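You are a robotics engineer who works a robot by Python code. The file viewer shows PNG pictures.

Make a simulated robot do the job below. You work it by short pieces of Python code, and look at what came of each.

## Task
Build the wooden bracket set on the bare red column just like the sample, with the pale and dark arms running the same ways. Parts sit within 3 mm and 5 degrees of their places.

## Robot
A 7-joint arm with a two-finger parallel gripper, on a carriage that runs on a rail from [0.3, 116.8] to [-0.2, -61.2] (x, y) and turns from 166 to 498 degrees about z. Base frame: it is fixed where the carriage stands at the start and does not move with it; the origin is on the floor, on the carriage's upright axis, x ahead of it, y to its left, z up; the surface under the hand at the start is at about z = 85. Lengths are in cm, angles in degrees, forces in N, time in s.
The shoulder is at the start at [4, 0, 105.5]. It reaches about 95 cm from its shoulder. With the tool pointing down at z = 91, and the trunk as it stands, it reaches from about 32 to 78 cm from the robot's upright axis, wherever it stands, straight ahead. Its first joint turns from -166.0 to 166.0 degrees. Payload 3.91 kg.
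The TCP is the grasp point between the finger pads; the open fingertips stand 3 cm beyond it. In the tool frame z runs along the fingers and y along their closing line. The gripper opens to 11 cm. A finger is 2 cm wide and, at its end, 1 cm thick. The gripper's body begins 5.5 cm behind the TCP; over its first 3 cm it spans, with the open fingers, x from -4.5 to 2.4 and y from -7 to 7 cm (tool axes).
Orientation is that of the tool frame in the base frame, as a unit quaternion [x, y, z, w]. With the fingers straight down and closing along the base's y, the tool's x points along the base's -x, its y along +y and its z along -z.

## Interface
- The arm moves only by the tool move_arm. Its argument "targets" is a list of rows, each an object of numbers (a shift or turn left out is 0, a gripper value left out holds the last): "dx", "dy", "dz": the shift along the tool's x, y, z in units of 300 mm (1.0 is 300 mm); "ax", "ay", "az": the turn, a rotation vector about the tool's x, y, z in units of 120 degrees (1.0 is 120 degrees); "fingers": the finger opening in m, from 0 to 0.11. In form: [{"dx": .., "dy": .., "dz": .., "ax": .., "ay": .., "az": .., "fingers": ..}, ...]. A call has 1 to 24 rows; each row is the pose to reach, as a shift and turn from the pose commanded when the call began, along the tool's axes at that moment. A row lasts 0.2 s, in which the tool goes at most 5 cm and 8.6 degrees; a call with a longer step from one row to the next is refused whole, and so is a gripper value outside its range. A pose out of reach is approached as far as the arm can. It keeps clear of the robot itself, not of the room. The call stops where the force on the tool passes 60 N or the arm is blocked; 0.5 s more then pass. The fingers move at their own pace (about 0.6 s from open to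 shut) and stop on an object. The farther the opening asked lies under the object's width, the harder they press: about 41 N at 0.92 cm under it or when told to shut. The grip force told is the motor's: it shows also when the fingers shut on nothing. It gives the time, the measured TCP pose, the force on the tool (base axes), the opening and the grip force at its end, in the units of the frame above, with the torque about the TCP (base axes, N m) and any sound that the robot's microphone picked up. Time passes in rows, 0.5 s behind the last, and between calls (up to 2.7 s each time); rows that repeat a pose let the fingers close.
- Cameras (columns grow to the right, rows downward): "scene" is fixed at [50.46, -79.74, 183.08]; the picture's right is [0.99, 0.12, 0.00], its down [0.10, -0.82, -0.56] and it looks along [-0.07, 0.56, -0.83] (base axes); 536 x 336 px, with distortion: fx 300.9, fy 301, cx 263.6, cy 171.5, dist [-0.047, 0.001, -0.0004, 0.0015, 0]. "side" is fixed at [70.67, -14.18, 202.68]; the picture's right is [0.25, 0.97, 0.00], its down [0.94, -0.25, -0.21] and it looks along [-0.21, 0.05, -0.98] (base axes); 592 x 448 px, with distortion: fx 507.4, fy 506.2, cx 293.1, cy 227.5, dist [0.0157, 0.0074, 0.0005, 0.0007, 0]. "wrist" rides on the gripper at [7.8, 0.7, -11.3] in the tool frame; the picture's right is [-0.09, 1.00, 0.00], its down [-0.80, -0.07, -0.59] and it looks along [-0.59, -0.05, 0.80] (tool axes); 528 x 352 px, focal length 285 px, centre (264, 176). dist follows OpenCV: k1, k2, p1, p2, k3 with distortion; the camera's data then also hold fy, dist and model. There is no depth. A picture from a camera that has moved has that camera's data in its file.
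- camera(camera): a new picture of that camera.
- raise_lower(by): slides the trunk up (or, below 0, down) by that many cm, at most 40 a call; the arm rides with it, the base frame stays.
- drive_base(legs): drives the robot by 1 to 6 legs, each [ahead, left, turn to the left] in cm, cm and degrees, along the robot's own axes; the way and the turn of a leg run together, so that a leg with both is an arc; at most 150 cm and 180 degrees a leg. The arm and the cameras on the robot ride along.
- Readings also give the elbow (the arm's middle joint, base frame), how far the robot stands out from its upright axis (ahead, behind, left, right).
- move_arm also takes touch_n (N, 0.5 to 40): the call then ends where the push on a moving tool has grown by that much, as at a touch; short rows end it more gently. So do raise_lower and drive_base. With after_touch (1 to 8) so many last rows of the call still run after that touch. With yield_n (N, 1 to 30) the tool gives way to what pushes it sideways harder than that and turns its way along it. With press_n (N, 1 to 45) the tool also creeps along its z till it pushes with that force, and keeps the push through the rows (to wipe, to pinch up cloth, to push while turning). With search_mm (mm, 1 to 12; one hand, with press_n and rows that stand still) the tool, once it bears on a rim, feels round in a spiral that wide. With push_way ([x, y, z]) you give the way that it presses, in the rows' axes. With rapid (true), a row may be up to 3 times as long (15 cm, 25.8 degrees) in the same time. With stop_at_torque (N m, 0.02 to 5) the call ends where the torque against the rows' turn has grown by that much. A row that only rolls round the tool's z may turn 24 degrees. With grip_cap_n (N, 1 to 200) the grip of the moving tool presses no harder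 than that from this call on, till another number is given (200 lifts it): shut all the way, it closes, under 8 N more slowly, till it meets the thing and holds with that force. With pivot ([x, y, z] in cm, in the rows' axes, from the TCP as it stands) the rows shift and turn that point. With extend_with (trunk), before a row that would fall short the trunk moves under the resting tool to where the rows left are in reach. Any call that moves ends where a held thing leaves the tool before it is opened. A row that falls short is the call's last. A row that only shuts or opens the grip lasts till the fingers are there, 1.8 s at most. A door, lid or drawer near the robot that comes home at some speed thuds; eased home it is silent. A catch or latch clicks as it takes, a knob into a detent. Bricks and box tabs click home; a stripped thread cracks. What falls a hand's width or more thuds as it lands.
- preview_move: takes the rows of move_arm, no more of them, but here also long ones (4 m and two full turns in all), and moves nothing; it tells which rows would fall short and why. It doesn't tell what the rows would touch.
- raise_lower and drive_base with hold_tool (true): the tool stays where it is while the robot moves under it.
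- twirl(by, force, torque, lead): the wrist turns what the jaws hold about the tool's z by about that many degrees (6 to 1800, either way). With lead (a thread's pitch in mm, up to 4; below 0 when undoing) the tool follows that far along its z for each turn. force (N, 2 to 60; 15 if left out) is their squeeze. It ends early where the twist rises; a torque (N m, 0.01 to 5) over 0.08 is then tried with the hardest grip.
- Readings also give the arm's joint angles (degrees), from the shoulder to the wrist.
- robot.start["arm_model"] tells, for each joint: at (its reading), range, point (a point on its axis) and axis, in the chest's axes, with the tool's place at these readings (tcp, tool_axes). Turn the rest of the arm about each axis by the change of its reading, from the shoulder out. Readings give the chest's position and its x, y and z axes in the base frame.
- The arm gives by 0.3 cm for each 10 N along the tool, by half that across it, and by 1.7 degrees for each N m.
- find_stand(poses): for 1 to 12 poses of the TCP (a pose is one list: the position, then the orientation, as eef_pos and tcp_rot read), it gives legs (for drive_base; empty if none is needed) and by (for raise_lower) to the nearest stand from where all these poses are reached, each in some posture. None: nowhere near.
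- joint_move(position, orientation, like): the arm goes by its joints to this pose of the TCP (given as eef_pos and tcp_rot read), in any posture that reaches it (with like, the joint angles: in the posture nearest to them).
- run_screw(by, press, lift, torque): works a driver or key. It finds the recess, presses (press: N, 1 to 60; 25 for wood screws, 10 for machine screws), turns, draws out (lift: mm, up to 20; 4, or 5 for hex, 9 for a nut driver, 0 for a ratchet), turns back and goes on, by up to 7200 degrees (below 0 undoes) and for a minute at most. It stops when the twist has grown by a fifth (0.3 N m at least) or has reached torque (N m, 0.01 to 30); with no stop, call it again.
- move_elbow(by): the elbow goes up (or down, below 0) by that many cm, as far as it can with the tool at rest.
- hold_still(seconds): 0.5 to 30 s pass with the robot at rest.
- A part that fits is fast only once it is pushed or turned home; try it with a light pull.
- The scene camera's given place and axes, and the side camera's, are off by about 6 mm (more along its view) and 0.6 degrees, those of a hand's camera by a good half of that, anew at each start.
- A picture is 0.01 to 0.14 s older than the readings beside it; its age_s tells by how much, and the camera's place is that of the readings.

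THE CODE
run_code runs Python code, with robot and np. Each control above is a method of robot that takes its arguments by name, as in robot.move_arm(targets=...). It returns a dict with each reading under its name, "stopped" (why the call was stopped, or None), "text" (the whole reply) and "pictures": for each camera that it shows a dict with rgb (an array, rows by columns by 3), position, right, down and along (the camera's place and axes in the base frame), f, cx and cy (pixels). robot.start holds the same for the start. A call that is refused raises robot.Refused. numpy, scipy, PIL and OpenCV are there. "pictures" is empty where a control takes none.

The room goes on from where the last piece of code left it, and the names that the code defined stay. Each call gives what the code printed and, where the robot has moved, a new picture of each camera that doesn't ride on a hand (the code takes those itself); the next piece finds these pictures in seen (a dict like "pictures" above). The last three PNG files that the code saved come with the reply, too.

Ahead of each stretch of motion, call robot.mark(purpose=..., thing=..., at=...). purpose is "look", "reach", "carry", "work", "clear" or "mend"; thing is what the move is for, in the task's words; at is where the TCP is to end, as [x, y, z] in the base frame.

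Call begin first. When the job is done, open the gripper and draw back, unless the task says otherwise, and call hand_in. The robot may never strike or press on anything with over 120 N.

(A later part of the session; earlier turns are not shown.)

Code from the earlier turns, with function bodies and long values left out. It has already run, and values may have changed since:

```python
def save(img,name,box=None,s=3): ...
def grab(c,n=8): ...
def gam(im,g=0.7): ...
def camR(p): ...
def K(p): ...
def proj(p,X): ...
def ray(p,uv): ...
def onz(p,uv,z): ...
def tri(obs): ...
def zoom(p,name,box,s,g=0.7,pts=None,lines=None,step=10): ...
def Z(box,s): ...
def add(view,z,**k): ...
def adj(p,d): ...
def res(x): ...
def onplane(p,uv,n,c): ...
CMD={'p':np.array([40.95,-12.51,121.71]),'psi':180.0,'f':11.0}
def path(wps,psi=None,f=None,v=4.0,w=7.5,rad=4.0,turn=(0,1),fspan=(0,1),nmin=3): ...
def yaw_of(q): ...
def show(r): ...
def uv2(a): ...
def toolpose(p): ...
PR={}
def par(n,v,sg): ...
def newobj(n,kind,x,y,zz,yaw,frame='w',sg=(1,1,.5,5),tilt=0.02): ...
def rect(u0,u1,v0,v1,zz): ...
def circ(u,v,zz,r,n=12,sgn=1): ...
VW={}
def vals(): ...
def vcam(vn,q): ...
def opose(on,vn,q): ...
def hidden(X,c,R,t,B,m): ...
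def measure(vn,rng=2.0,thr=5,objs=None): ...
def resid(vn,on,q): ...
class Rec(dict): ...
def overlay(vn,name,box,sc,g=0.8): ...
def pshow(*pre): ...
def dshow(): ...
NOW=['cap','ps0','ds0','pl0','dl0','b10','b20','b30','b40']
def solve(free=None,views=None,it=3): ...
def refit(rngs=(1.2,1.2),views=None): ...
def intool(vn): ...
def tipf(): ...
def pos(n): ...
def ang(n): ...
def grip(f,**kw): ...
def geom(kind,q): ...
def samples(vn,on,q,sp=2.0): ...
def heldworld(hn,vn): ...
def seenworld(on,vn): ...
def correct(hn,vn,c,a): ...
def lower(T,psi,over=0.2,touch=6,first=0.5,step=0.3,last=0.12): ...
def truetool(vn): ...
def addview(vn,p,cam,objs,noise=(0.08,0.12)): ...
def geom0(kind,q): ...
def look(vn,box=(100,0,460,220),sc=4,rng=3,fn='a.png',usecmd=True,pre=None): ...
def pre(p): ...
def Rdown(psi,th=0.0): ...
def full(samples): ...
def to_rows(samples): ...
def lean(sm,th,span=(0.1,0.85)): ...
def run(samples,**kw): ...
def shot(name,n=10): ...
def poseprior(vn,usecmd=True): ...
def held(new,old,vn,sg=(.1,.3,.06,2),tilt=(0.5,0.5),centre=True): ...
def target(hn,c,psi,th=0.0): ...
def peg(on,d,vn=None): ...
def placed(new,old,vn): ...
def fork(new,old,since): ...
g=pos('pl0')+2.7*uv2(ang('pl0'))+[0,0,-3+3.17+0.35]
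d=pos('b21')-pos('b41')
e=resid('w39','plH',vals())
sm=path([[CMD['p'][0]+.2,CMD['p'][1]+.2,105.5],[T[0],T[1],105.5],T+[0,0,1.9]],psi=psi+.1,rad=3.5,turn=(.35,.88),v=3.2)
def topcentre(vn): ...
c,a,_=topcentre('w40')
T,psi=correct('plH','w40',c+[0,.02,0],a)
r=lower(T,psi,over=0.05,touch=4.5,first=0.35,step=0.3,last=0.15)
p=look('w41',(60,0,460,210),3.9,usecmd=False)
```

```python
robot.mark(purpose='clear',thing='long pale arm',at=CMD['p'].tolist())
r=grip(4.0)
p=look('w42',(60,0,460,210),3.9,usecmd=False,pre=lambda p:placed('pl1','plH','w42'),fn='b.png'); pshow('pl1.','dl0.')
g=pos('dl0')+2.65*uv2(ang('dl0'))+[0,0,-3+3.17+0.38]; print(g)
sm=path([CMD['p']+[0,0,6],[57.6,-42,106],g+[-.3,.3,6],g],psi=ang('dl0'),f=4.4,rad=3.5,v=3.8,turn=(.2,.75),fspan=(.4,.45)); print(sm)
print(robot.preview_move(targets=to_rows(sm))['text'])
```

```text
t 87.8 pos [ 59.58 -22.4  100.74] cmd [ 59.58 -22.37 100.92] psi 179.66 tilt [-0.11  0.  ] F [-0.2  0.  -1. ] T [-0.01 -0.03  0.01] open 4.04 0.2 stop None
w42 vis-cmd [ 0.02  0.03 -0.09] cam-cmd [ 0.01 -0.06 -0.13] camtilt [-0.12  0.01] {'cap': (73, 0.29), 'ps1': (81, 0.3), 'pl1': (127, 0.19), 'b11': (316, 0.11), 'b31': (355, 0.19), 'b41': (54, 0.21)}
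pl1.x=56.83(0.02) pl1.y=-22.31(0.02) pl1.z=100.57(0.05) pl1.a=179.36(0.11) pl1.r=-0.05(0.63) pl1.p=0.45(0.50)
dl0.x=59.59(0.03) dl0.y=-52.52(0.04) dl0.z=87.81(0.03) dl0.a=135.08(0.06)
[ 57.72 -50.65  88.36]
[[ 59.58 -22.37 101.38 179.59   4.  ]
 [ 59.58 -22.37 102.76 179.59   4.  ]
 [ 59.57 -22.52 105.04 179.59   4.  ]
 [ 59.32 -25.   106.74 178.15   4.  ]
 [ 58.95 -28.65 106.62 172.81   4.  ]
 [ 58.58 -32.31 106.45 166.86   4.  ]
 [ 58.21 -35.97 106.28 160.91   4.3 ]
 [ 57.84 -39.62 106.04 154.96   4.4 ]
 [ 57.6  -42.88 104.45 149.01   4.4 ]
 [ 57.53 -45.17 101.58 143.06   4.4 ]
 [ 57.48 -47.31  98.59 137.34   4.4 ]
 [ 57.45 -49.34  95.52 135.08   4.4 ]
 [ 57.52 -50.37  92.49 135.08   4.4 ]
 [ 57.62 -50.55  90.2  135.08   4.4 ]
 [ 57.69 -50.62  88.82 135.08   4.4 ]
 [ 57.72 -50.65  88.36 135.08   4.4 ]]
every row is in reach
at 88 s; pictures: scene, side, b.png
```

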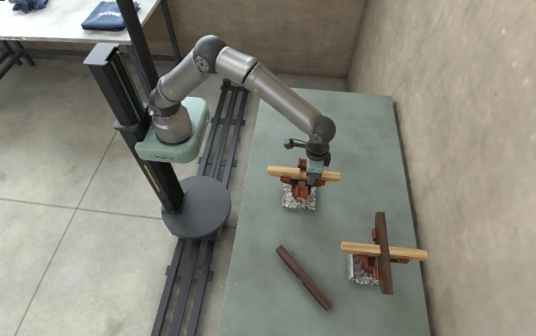

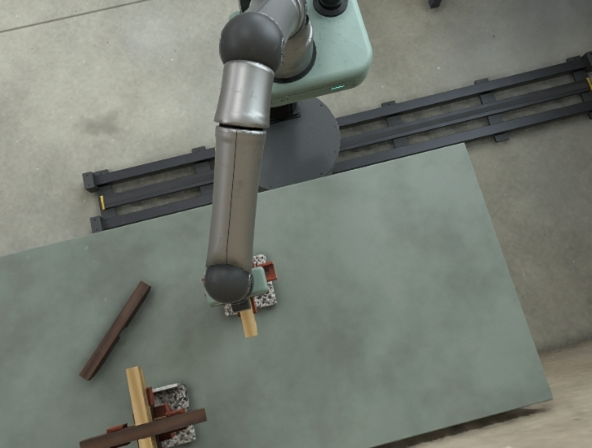

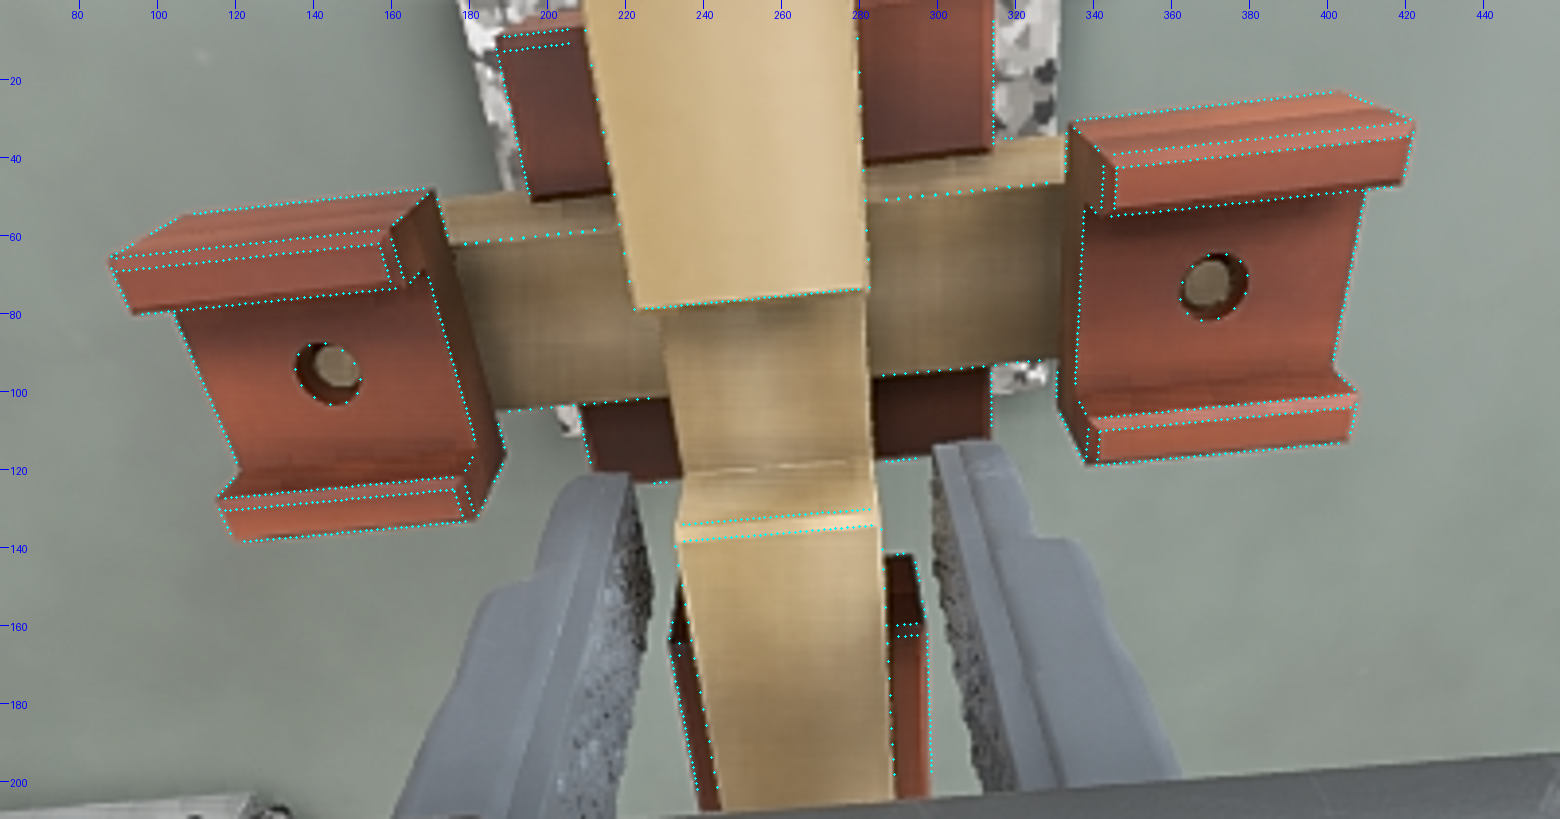

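```python
robot.mark(purpose='reach',thing='long dark arm',at=g.tolist())
r=run(sm)
p=look('w43',(0,0,528,230),2.9); pshow('dl0.'); print(truetool('w43')-pos('dl0'),r['joint angles'],r['chest position'])
sd=grab('side',3); sc_=grab('scene',3)
zoom(sd,'b.png',(50,200,300,400),5); zoom(sc_,'c.png',(255,150,365,320),6)
```

```text
t 91.5 pos [ 57.8  -50.65  88.24] cmd [ 57.72 -50.65  88.36] psi 135.23 tilt [ 0.12 -0.3 ] F [-0.2  0.9 -0.4] T [-0.01  0.01  0.  ] open 4.36 0.1 stop None
w43 vis-cmd [ 0.05  0.04 -0.02] cam-cmd [ 0.05  0.1  -0.02] camtilt [-0.   -0.12] {'dl0': (29, 0.38)}
dl0.x=59.59(0.03) dl0.y=-52.52(0.04) dl0.z=87.81(0.03) dl0.a=135.08(0.06)
[-1.82  1.92  0.53] [41.4, 75.4, -8.6, 25.1, 8.4, 79.7, -0.4] [-0.03, -0.01, 105.46]
at 91 s; pictures: scene, side, a.png, b.png, c.png
```

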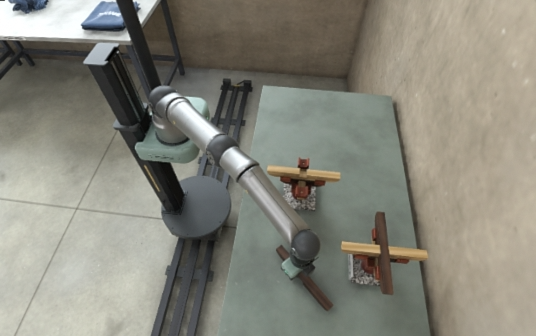

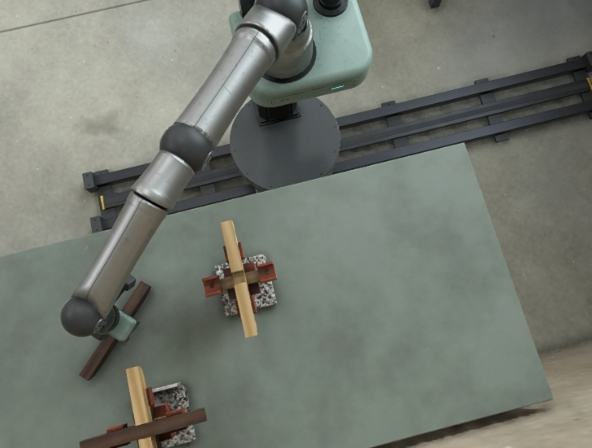

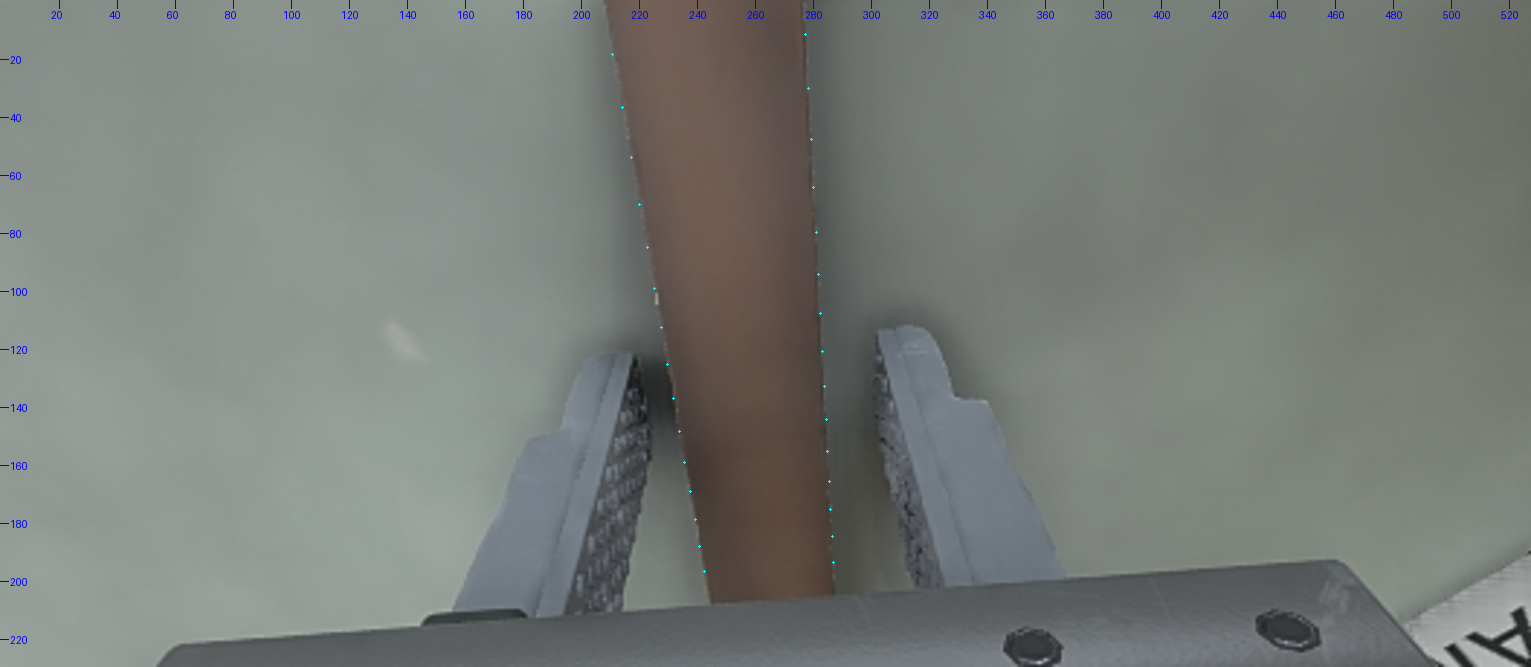

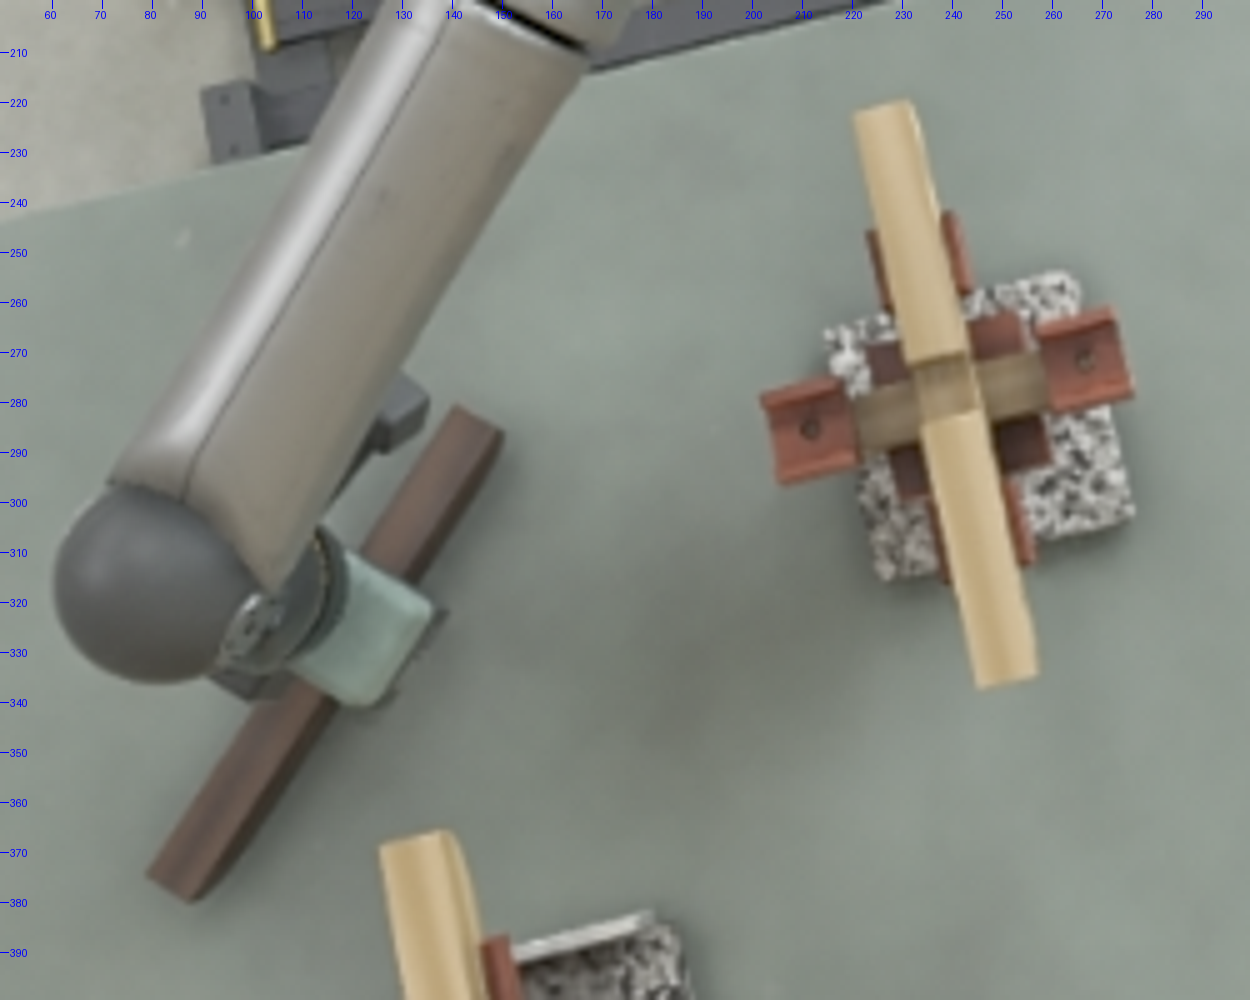

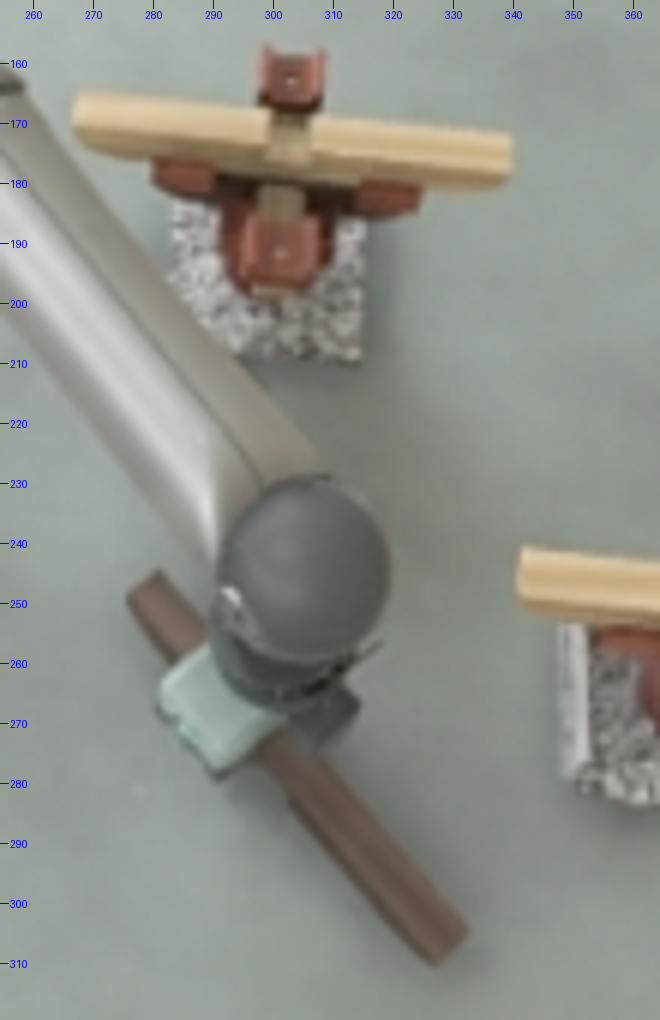

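```python
r=grip(0); assert 2.1<r['opening']<2.5
p=look('w44',(170,0,370,210),4,pre=lambda p:held('dlH','dl0','w44',tilt=(.5,.2))); pshow('dlH.')
c=np.array([(pos('pl1')[0]+(pos('b11')[0]+pos('b31')[0])/2)/2,pos('pl1')[1],100.53]); psi=89.6; T=target('dlH',c,psi); print(c,psi,T)
robot.mark(purpose='carry',thing='long dark arm',at=T.tolist())
r=run(path([CMD['p']+[-.03,.03,1.0]],v=0.5))
p=shot('w45'); addview('w45',p,'he',NOW); poseprior('w45'); measure('w45',3); e=resid('w45','dlH',vals()); print(np.round(e,1))
overlay('w45','b.png',(170,0,370,210),4)
sm=path([[57.2,-49.3,96],[56.9,-43,107.5],[T[0],T[1],107.8],T+[0,0,3.7]],psi=psi,rad=4,turn=(.12,.8),v=3.3); print(sm[:,:4])
print(robot.preview_move(targets=to_rows(sm))['text'])
```

```text
t 92.4 pos [ 57.78 -50.66  88.28] cmd [ 57.72 -50.65  88.36] psi 135.23 tilt [ 0.06 -0.15] F [-0.3 -0.5  1.4] T [-0.03  0.01 -0.03] open 2.36 41.4 stop None
expected in hand [-2.65  0.05 -0.54] [-0.14 -0.07 -0.06]
w44 vis-cmd [ 0.03  0.03 -0.02] cam-cmd [0.03 0.09 0.03] camtilt [-0.02 -0.11] {'dlH': (16, 0.31)}
dlH.x=-2.65(0.10) dlH.y=0.01(0.04) dlH.z=-0.56(0.05) dlH.a=-0.09(0.29) dlH.r=-0.07(0.50) dlH.p=-0.04(0.20)
[ 56.86 -22.31 100.53] 89.6 [ 56.89 -19.66 101.09]
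t 93.4 pos [ 57.7  -50.71  89.39] cmd [ 57.69 -50.62  89.36] psi 135.23 tilt [ 0.06 -0.15] F [-0.4  0.   0.2] T [ 0.03  0.03 -0.03] open 2.36 40.5 stop None
[-0.   0.3  0.4 -0.2  0.1  0.3  0.3  0.3  0.1 -0.2  0.1 -0.   0.4  0.2  0.5 -1.6 -0. ]
[[ 57.66 -50.55  89.68 135.08]
 [ 57.59 -50.36  90.65 135.08]
 [ 57.47 -50.04  92.26 134.53]
 [ 57.32 -49.51  94.5  131.92]
 [ 57.18 -48.49  97.26 127.83]
 [ 57.09 -47.08 100.05 123.69]
 [ 57.02 -45.58 102.8  119.55]
 [ 56.95 -43.91 105.44 115.41]
 [ 56.91 -41.34 107.17 111.27]
 [ 56.9  -38.25 107.56 107.12]
 [ 56.9  -35.12 107.6  102.98]
 [ 56.89 -31.99 107.64  98.84]
 [ 56.89 -28.86 107.68  94.7 ]
 [ 56.89 -25.73 107.72  91.14]
 [ 56.89 -22.79 107.74  89.64]
 [ 56.89 -20.52 107.36  89.6 ]
 [ 56.89 -19.66 106.11  89.6 ]
 [ 56.89 -19.66 105.12  89.6 ]
 [ 56.89 -19.66 104.79  89.6 ]]
every row is in reach
at 93 s; pictures: scene, side, a.png, b.png
```

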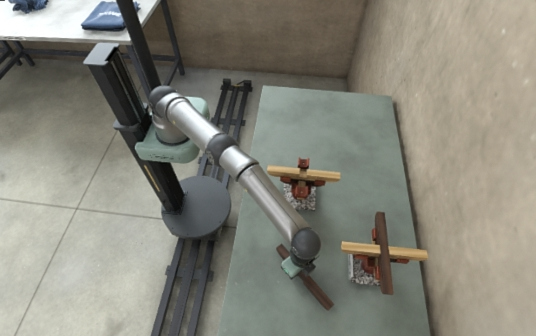

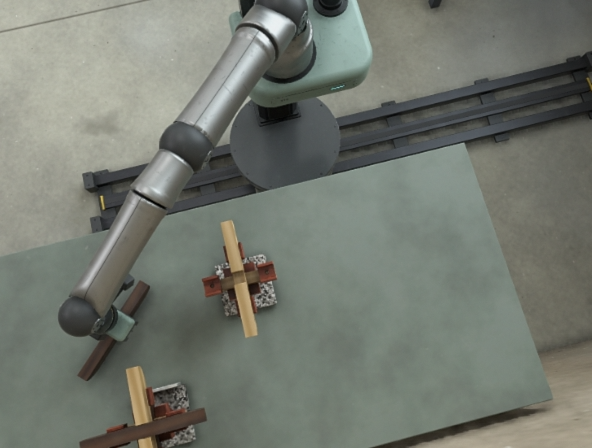

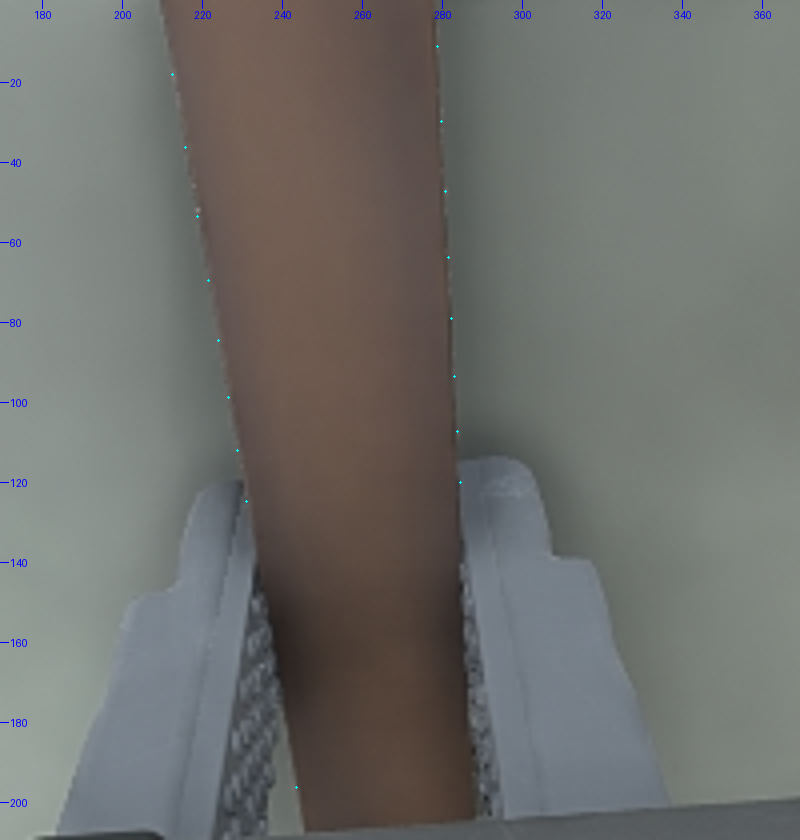

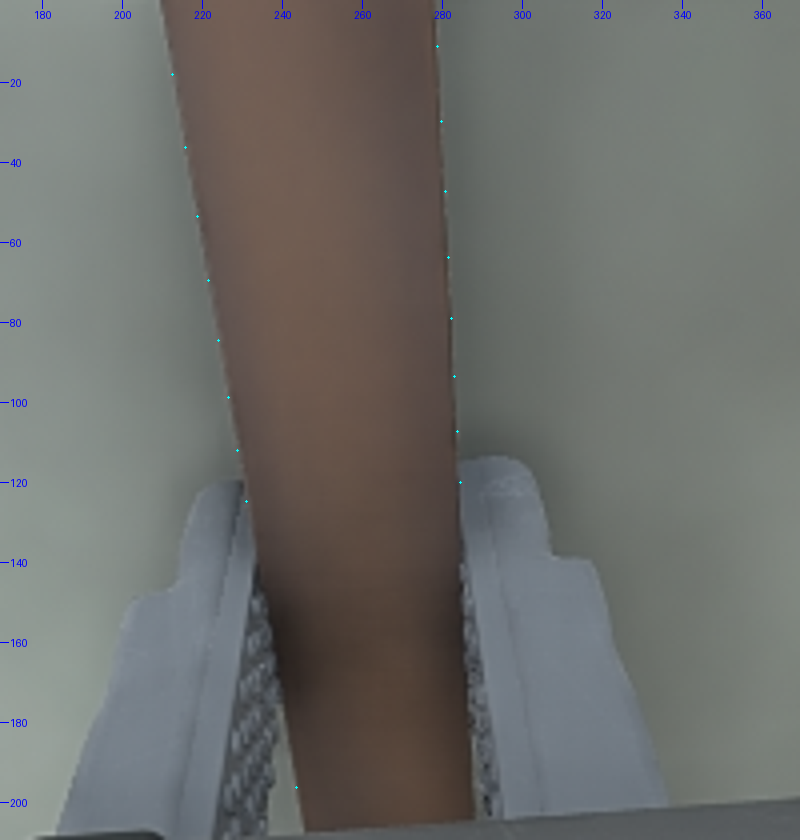

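```python
addview('side4',sd,'side',['pl1','b11','b31']); addview('scene4',sc_,'scene',['pl1','b11','b31']); measure('side4',1.2); measure('scene4',1.2); measure('w45',1.2)
r=run(sm)
p=look('w46',(20,40,500,220),3.3); pshow('dlH.','pl1.'); print(heldworld('dlH','w46'),seenworld('pl1','w46'),topcentre('w46'))
sd=grab('side',3); sc_=grab('scene',3)
t,a,_=heldworld('dlH','w46'); t=t-np.array([PR[f'w46.{i}'][0] for i in range(3)]); newobj('dlT','dl',*t,a)
addview('side5',sd,'side',['dlT','pl1']); addview('scene5',sc_,'scene',['dlT','pl1'])
overlay('side5','b.png',(160,230,320,345),8); overlay('scene5','c.png',(260,120,350,205),10)
```

```text
t 97.4 pos [ 56.94 -19.55 104.68] cmd [ 56.89 -19.66 104.79] psi 89.68 tilt [0.   0.16] F [ 0.2 -0.1 -2.3] T [0.01 0.01 0.01] open 2.36 40.5 stop None
w46 vis-cmd [ 0.04  0.08 -0.07] cam-cmd [ 0.06  0.11 -0.1 ] camtilt [0.02 0.24] {'cap': (38, 0.19), 'ds3': (5, 0.3), 'pl1': (200, 0.2), 'dlH': (17, 0.19), 'b21': (84, 0.19), 'b31': (29, 0.19), 'b41': (83, 0.28)}
dlH.x=-2.65(0.10) dlH.y=0.01(0.02) dlH.z=-0.58(0.04) dlH.a=-0.06(0.15) dlH.r=-0.09(0.50) dlH.p=-0.01(0.19)
pl1.x=56.86(0.02) pl1.y=-22.31(0.02) pl1.z=100.50(0.03) pl1.a=179.42(0.08) pl1.r=0.22(0.34) pl1.p=0.29(0.10)
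(array([ 56.92, -22.19, 104.09]), np.float64(89.59848706583173), array([-0.11, -0.24])) (array([ 56.88, -22.28, 100.46]), np.float64(179.47514330832175)) (array([ 56.91, -22.3 , 100.47]), np.float64(179.57797573707288), np.float64(89.74057404073338))
at 97 s; pictures: scene, side, a.png, b.png, c.png
```

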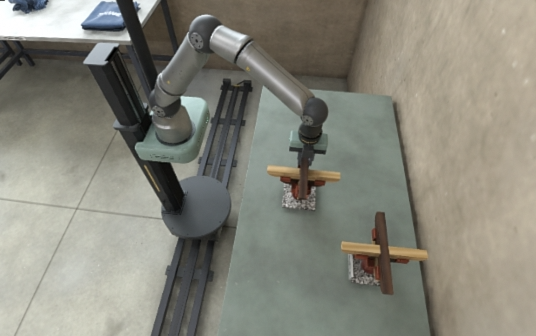

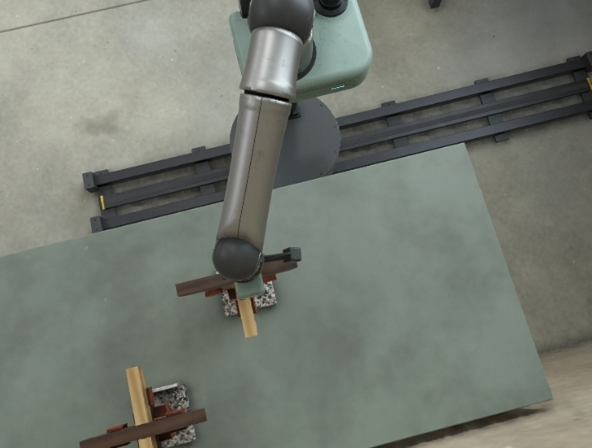

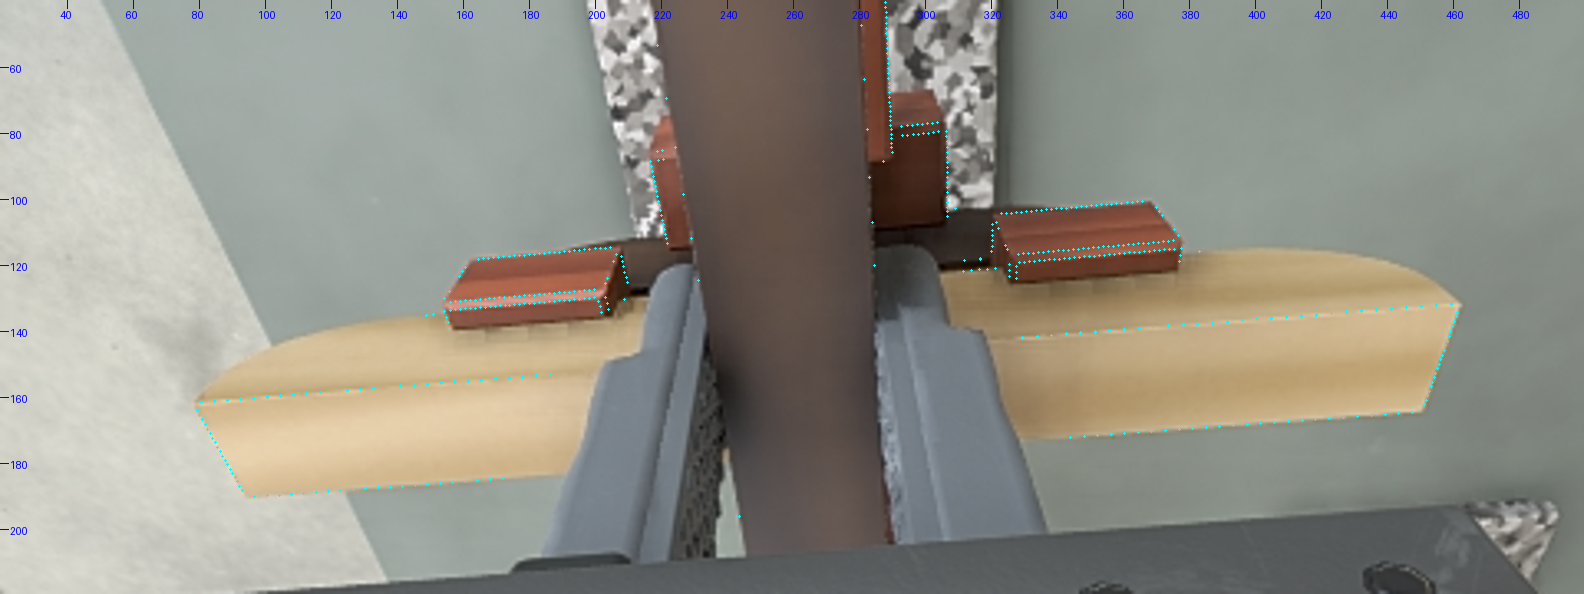

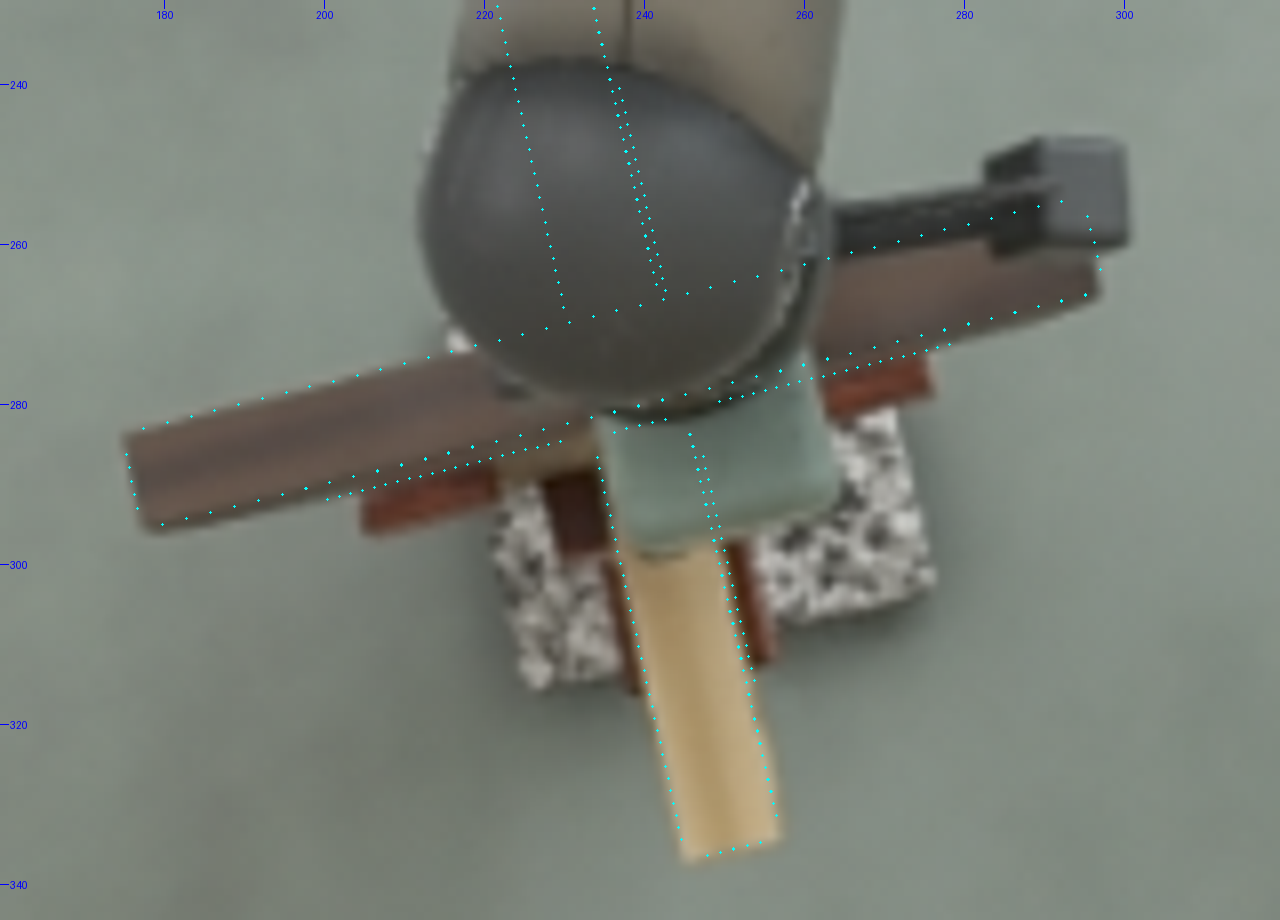

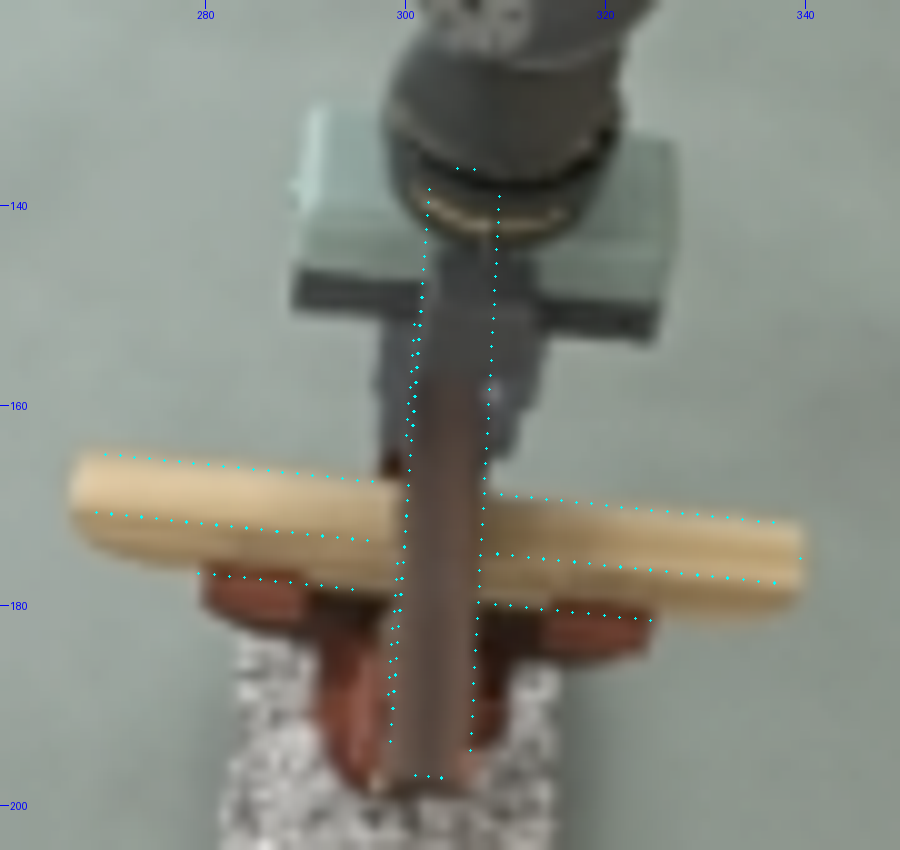

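```python
del VW['side5'],VW['scene5']
c=np.array([56.895,-22.25,100.47]); T,psi=correct('dlH','w46',c,89.7); print(T,psi)
robot.mark(purpose='carry',thing='long dark arm',at=T.tolist())
r=lower(T,psi,over=0.08,touch=5,first=0.35,step=0.3,last=0.15)
p=look('w47',(20,20,500,220),3.3,usecmd=False); print(heldworld('dlH','w47'),seenworld('pl1','w47'),topcentre('w47'))
```

```text
[ 56.86 -19.71 101.17] 89.70151293416826
t 100.5 pos [ 56.95 -19.67 101.03] cmd [ 56.86 -19.71 101.09] psi 89.76 tilt [ 0.16 -0.16] F [-1.  -0.5 -0.1] T [ 0.05  0.03 -0.02] open 2.36 40.6 stop None
w47 vis-cmd [0.04 0.05 0.01] cam-cmd [0.14 0.02 0.  ] camtilt [ 0.05 -0.22] {'cap': (41, 0.29), 'ds3': (1, 0.39), 'pl1': (136, 0.28), 'dlH': (16, 0.19), 'b21': (87, 0.18), 'b31': (72, 0.2), 'b41': (108, 0.21)}
(array([ 56.98, -22.34, 100.51]), np.float64(89.66283817614222), array([-0.15,  0.22])) (array([ 56.97, -22.34, 100.48]), np.float64(179.52176970710775)) (array([ 57.  , -22.38, 100.49]), np.float64(179.64559811254477), np.float64(89.74730074767943))
at 101 s; pictures: scene, side, a.png
```

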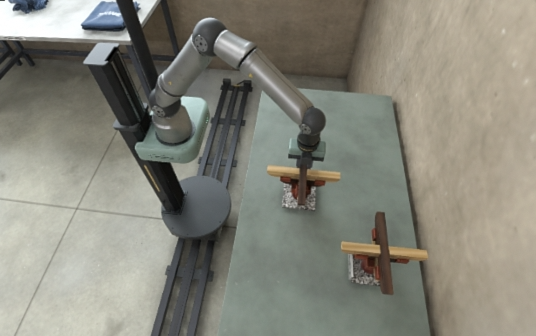

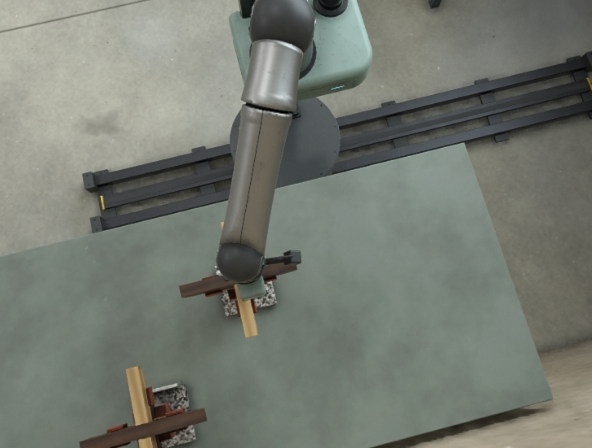

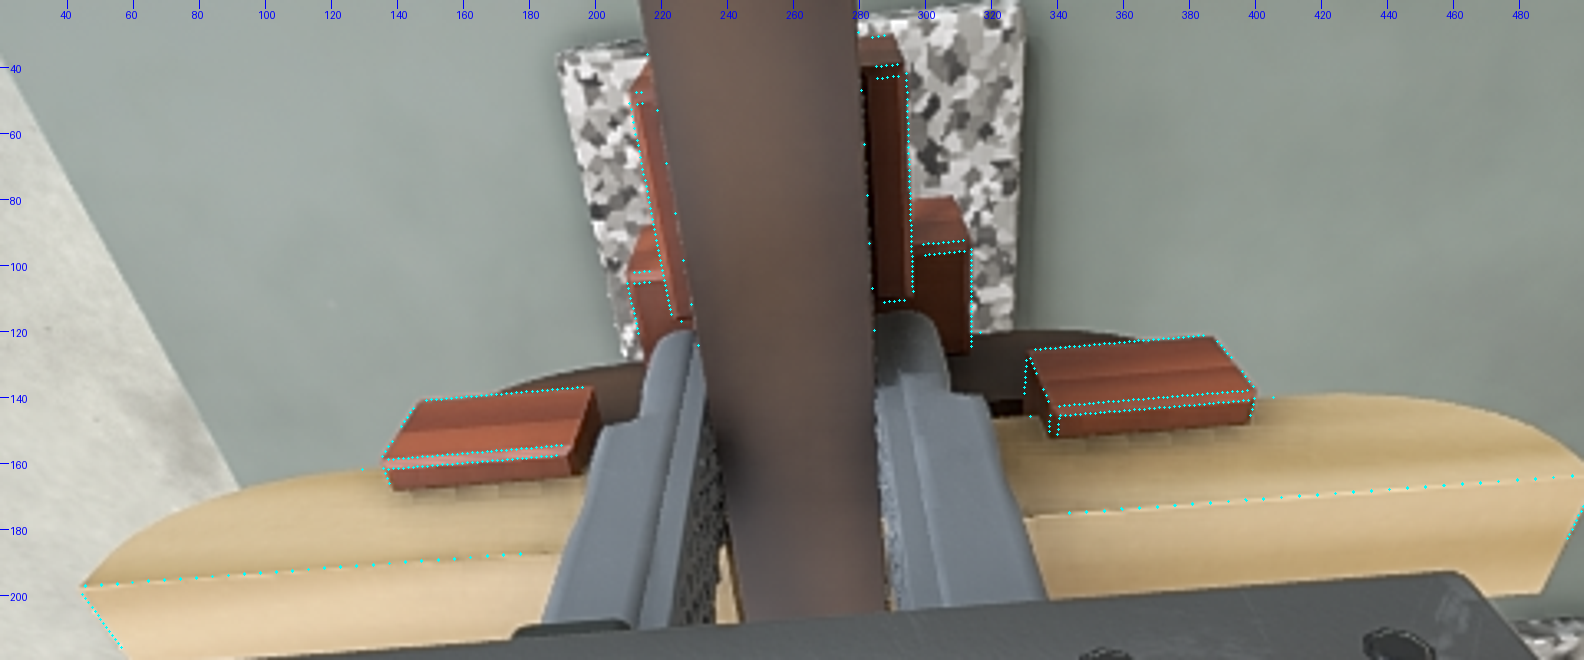

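```python
E_=[48.0,-14.5,121.5]
robot.mark(purpose='clear',thing='long dark arm',at=E_)
r=grip(4.2)
r=run(path([CMD['p']+[0,0,9],E_],f=8.0,rad=4,v=3.6,fspan=(.5,1)))
def pre(p):
    newobj('dl1','dl',56.89,-22.32,100.5,89.7,sg=(.3,.3,.3,3),tilt=0.7); NOW[NOW.index('dlH')]='dl1'
    newobj('pl2','pl',*pos('pl1'),ang('pl1'),sg=(.3,.3,.3,3),tilt=0.7); NOW[NOW.index('pl1')]='pl2'
p=look('w48',(190,0,500,215),4.8,pre=pre)
sd=grab('side',3); sc_=grab('scene',3)
newobj('spl','pl',80.8,-46.5,100.5,179.5); newobj('sdl','dl',80.8,-46.5,100.5,89.5)
addview('side6',sd,'side',['dl1','pl2','spl','sdl']); addview('scene6',sc_,'scene',['dl1','pl2','spl','sdl'])
refit((2,1.2,1.2),views=['side6','scene6']); pshow(*[n+'.' for n in NOW],'spl.','sdl.')
zoom(sd,'b.png',(60,200,320,448),4.5); zoom(sc_,'c.png',(255,130,440,305),6.5)
```

```text
t 101.1 pos [ 57.02 -19.6  101.02] cmd [ 56.86 -19.71 101.09] psi 89.76 tilt [ 0.16 -0.16] F [-0.6 -0.5  0.4] T [ 0.   -0.03  0.  ] open 4.27 0.0 stop None
t 103.4 pos [ 48.01 -14.44 121.43] cmd [ 48.  -14.5 121.5] psi 89.84 tilt [ 0.49 -0.16] F [ 0.  -0.6 -0.2] T [0.01 0.01 0.01] open 8.06 0.0 stop None
w48 vis-cmd [-0.06  0.08 -0.07] cam-cmd [-0.11  0.18 -0.13] camtilt [ 0.35 -0.09] {'cap': (31, 0.39), 'ps1': (16, 0.24), 'pl2': (249, 0.2), 'dl1': (113, 0.28), 'b11': (25, 0.41), 'b21': (35, 0.29), 'b31': (38, 0.22), 'b41': (37, 0.19)}
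cap.x=56.94(0.01) cap.y=-22.36(0.01) cap.z=94.62(0.02) cap.a=-0.08(0.06)
ps1.x=56.92(0.01) ps1.y=-22.36(0.01) ps1.z=96.33(0.02) ps1.a=269.73(0.06) ps1.r=-0.15(0.16) ps1.p=0.01(0.07)
ds3.x=56.91(0.02) ds3.y=-22.36(0.01) ds3.z=96.32(0.02) ds3.a=179.49(0.09) ds3.r=0.00(0.14) ds3.p=-0.01(0.12)
pl2.x=56.88(0.04) pl2.y=-22.33(0.03) pl2.z=100.48(0.06) pl2.a=179.47(0.16) pl2.r=0.28(0.43) pl2.p=0.04(0.31)
dl1.x=56.86(0.03) dl1.y=-22.35(0.08) dl1.z=100.48(0.09) dl1.a=89.50(0.17) dl1.r=0.34(0.55) dl1.p=-0.06(0.44)
b11.x=56.87(0.02) b11.y=-28.23(0.02) b11.z=97.54(0.02) b11.a=89.74(0.09) b11.r=0.01(0.12) b11.p=0.06(0.18)
b21.x=51.12(0.02) b21.y=-22.30(0.02) b21.z=97.46(0.03) b21.a=179.52(0.21) b21.r=-0.08(0.28) b21.p=0.15(0.36)
b31.x=56.93(0.01) b31.y=-16.60(0.01) b31.z=97.53(0.02) b31.a=89.91(0.07) b31.r=0.01(0.11) b31.p=-0.11(0.14)
b41.x=62.77(0.02) b41.y=-22.39(0.02) b41.z=97.54(0.03) b41.a=179.59(0.17) b41.r=0.00(0.29) b41.p=0.25(0.32)
spl.x=80.87(0.11) spl.y=-46.40(0.05) spl.z=100.56(0.11) spl.a=179.99(0.31)
sdl.x=80.88(0.07) sdl.y=-46.31(0.16) sdl.z=100.59(0.27) sdl.a=89.74(0.27)
at 103 s; pictures: scene, side, a.png, b.png, c.png
```

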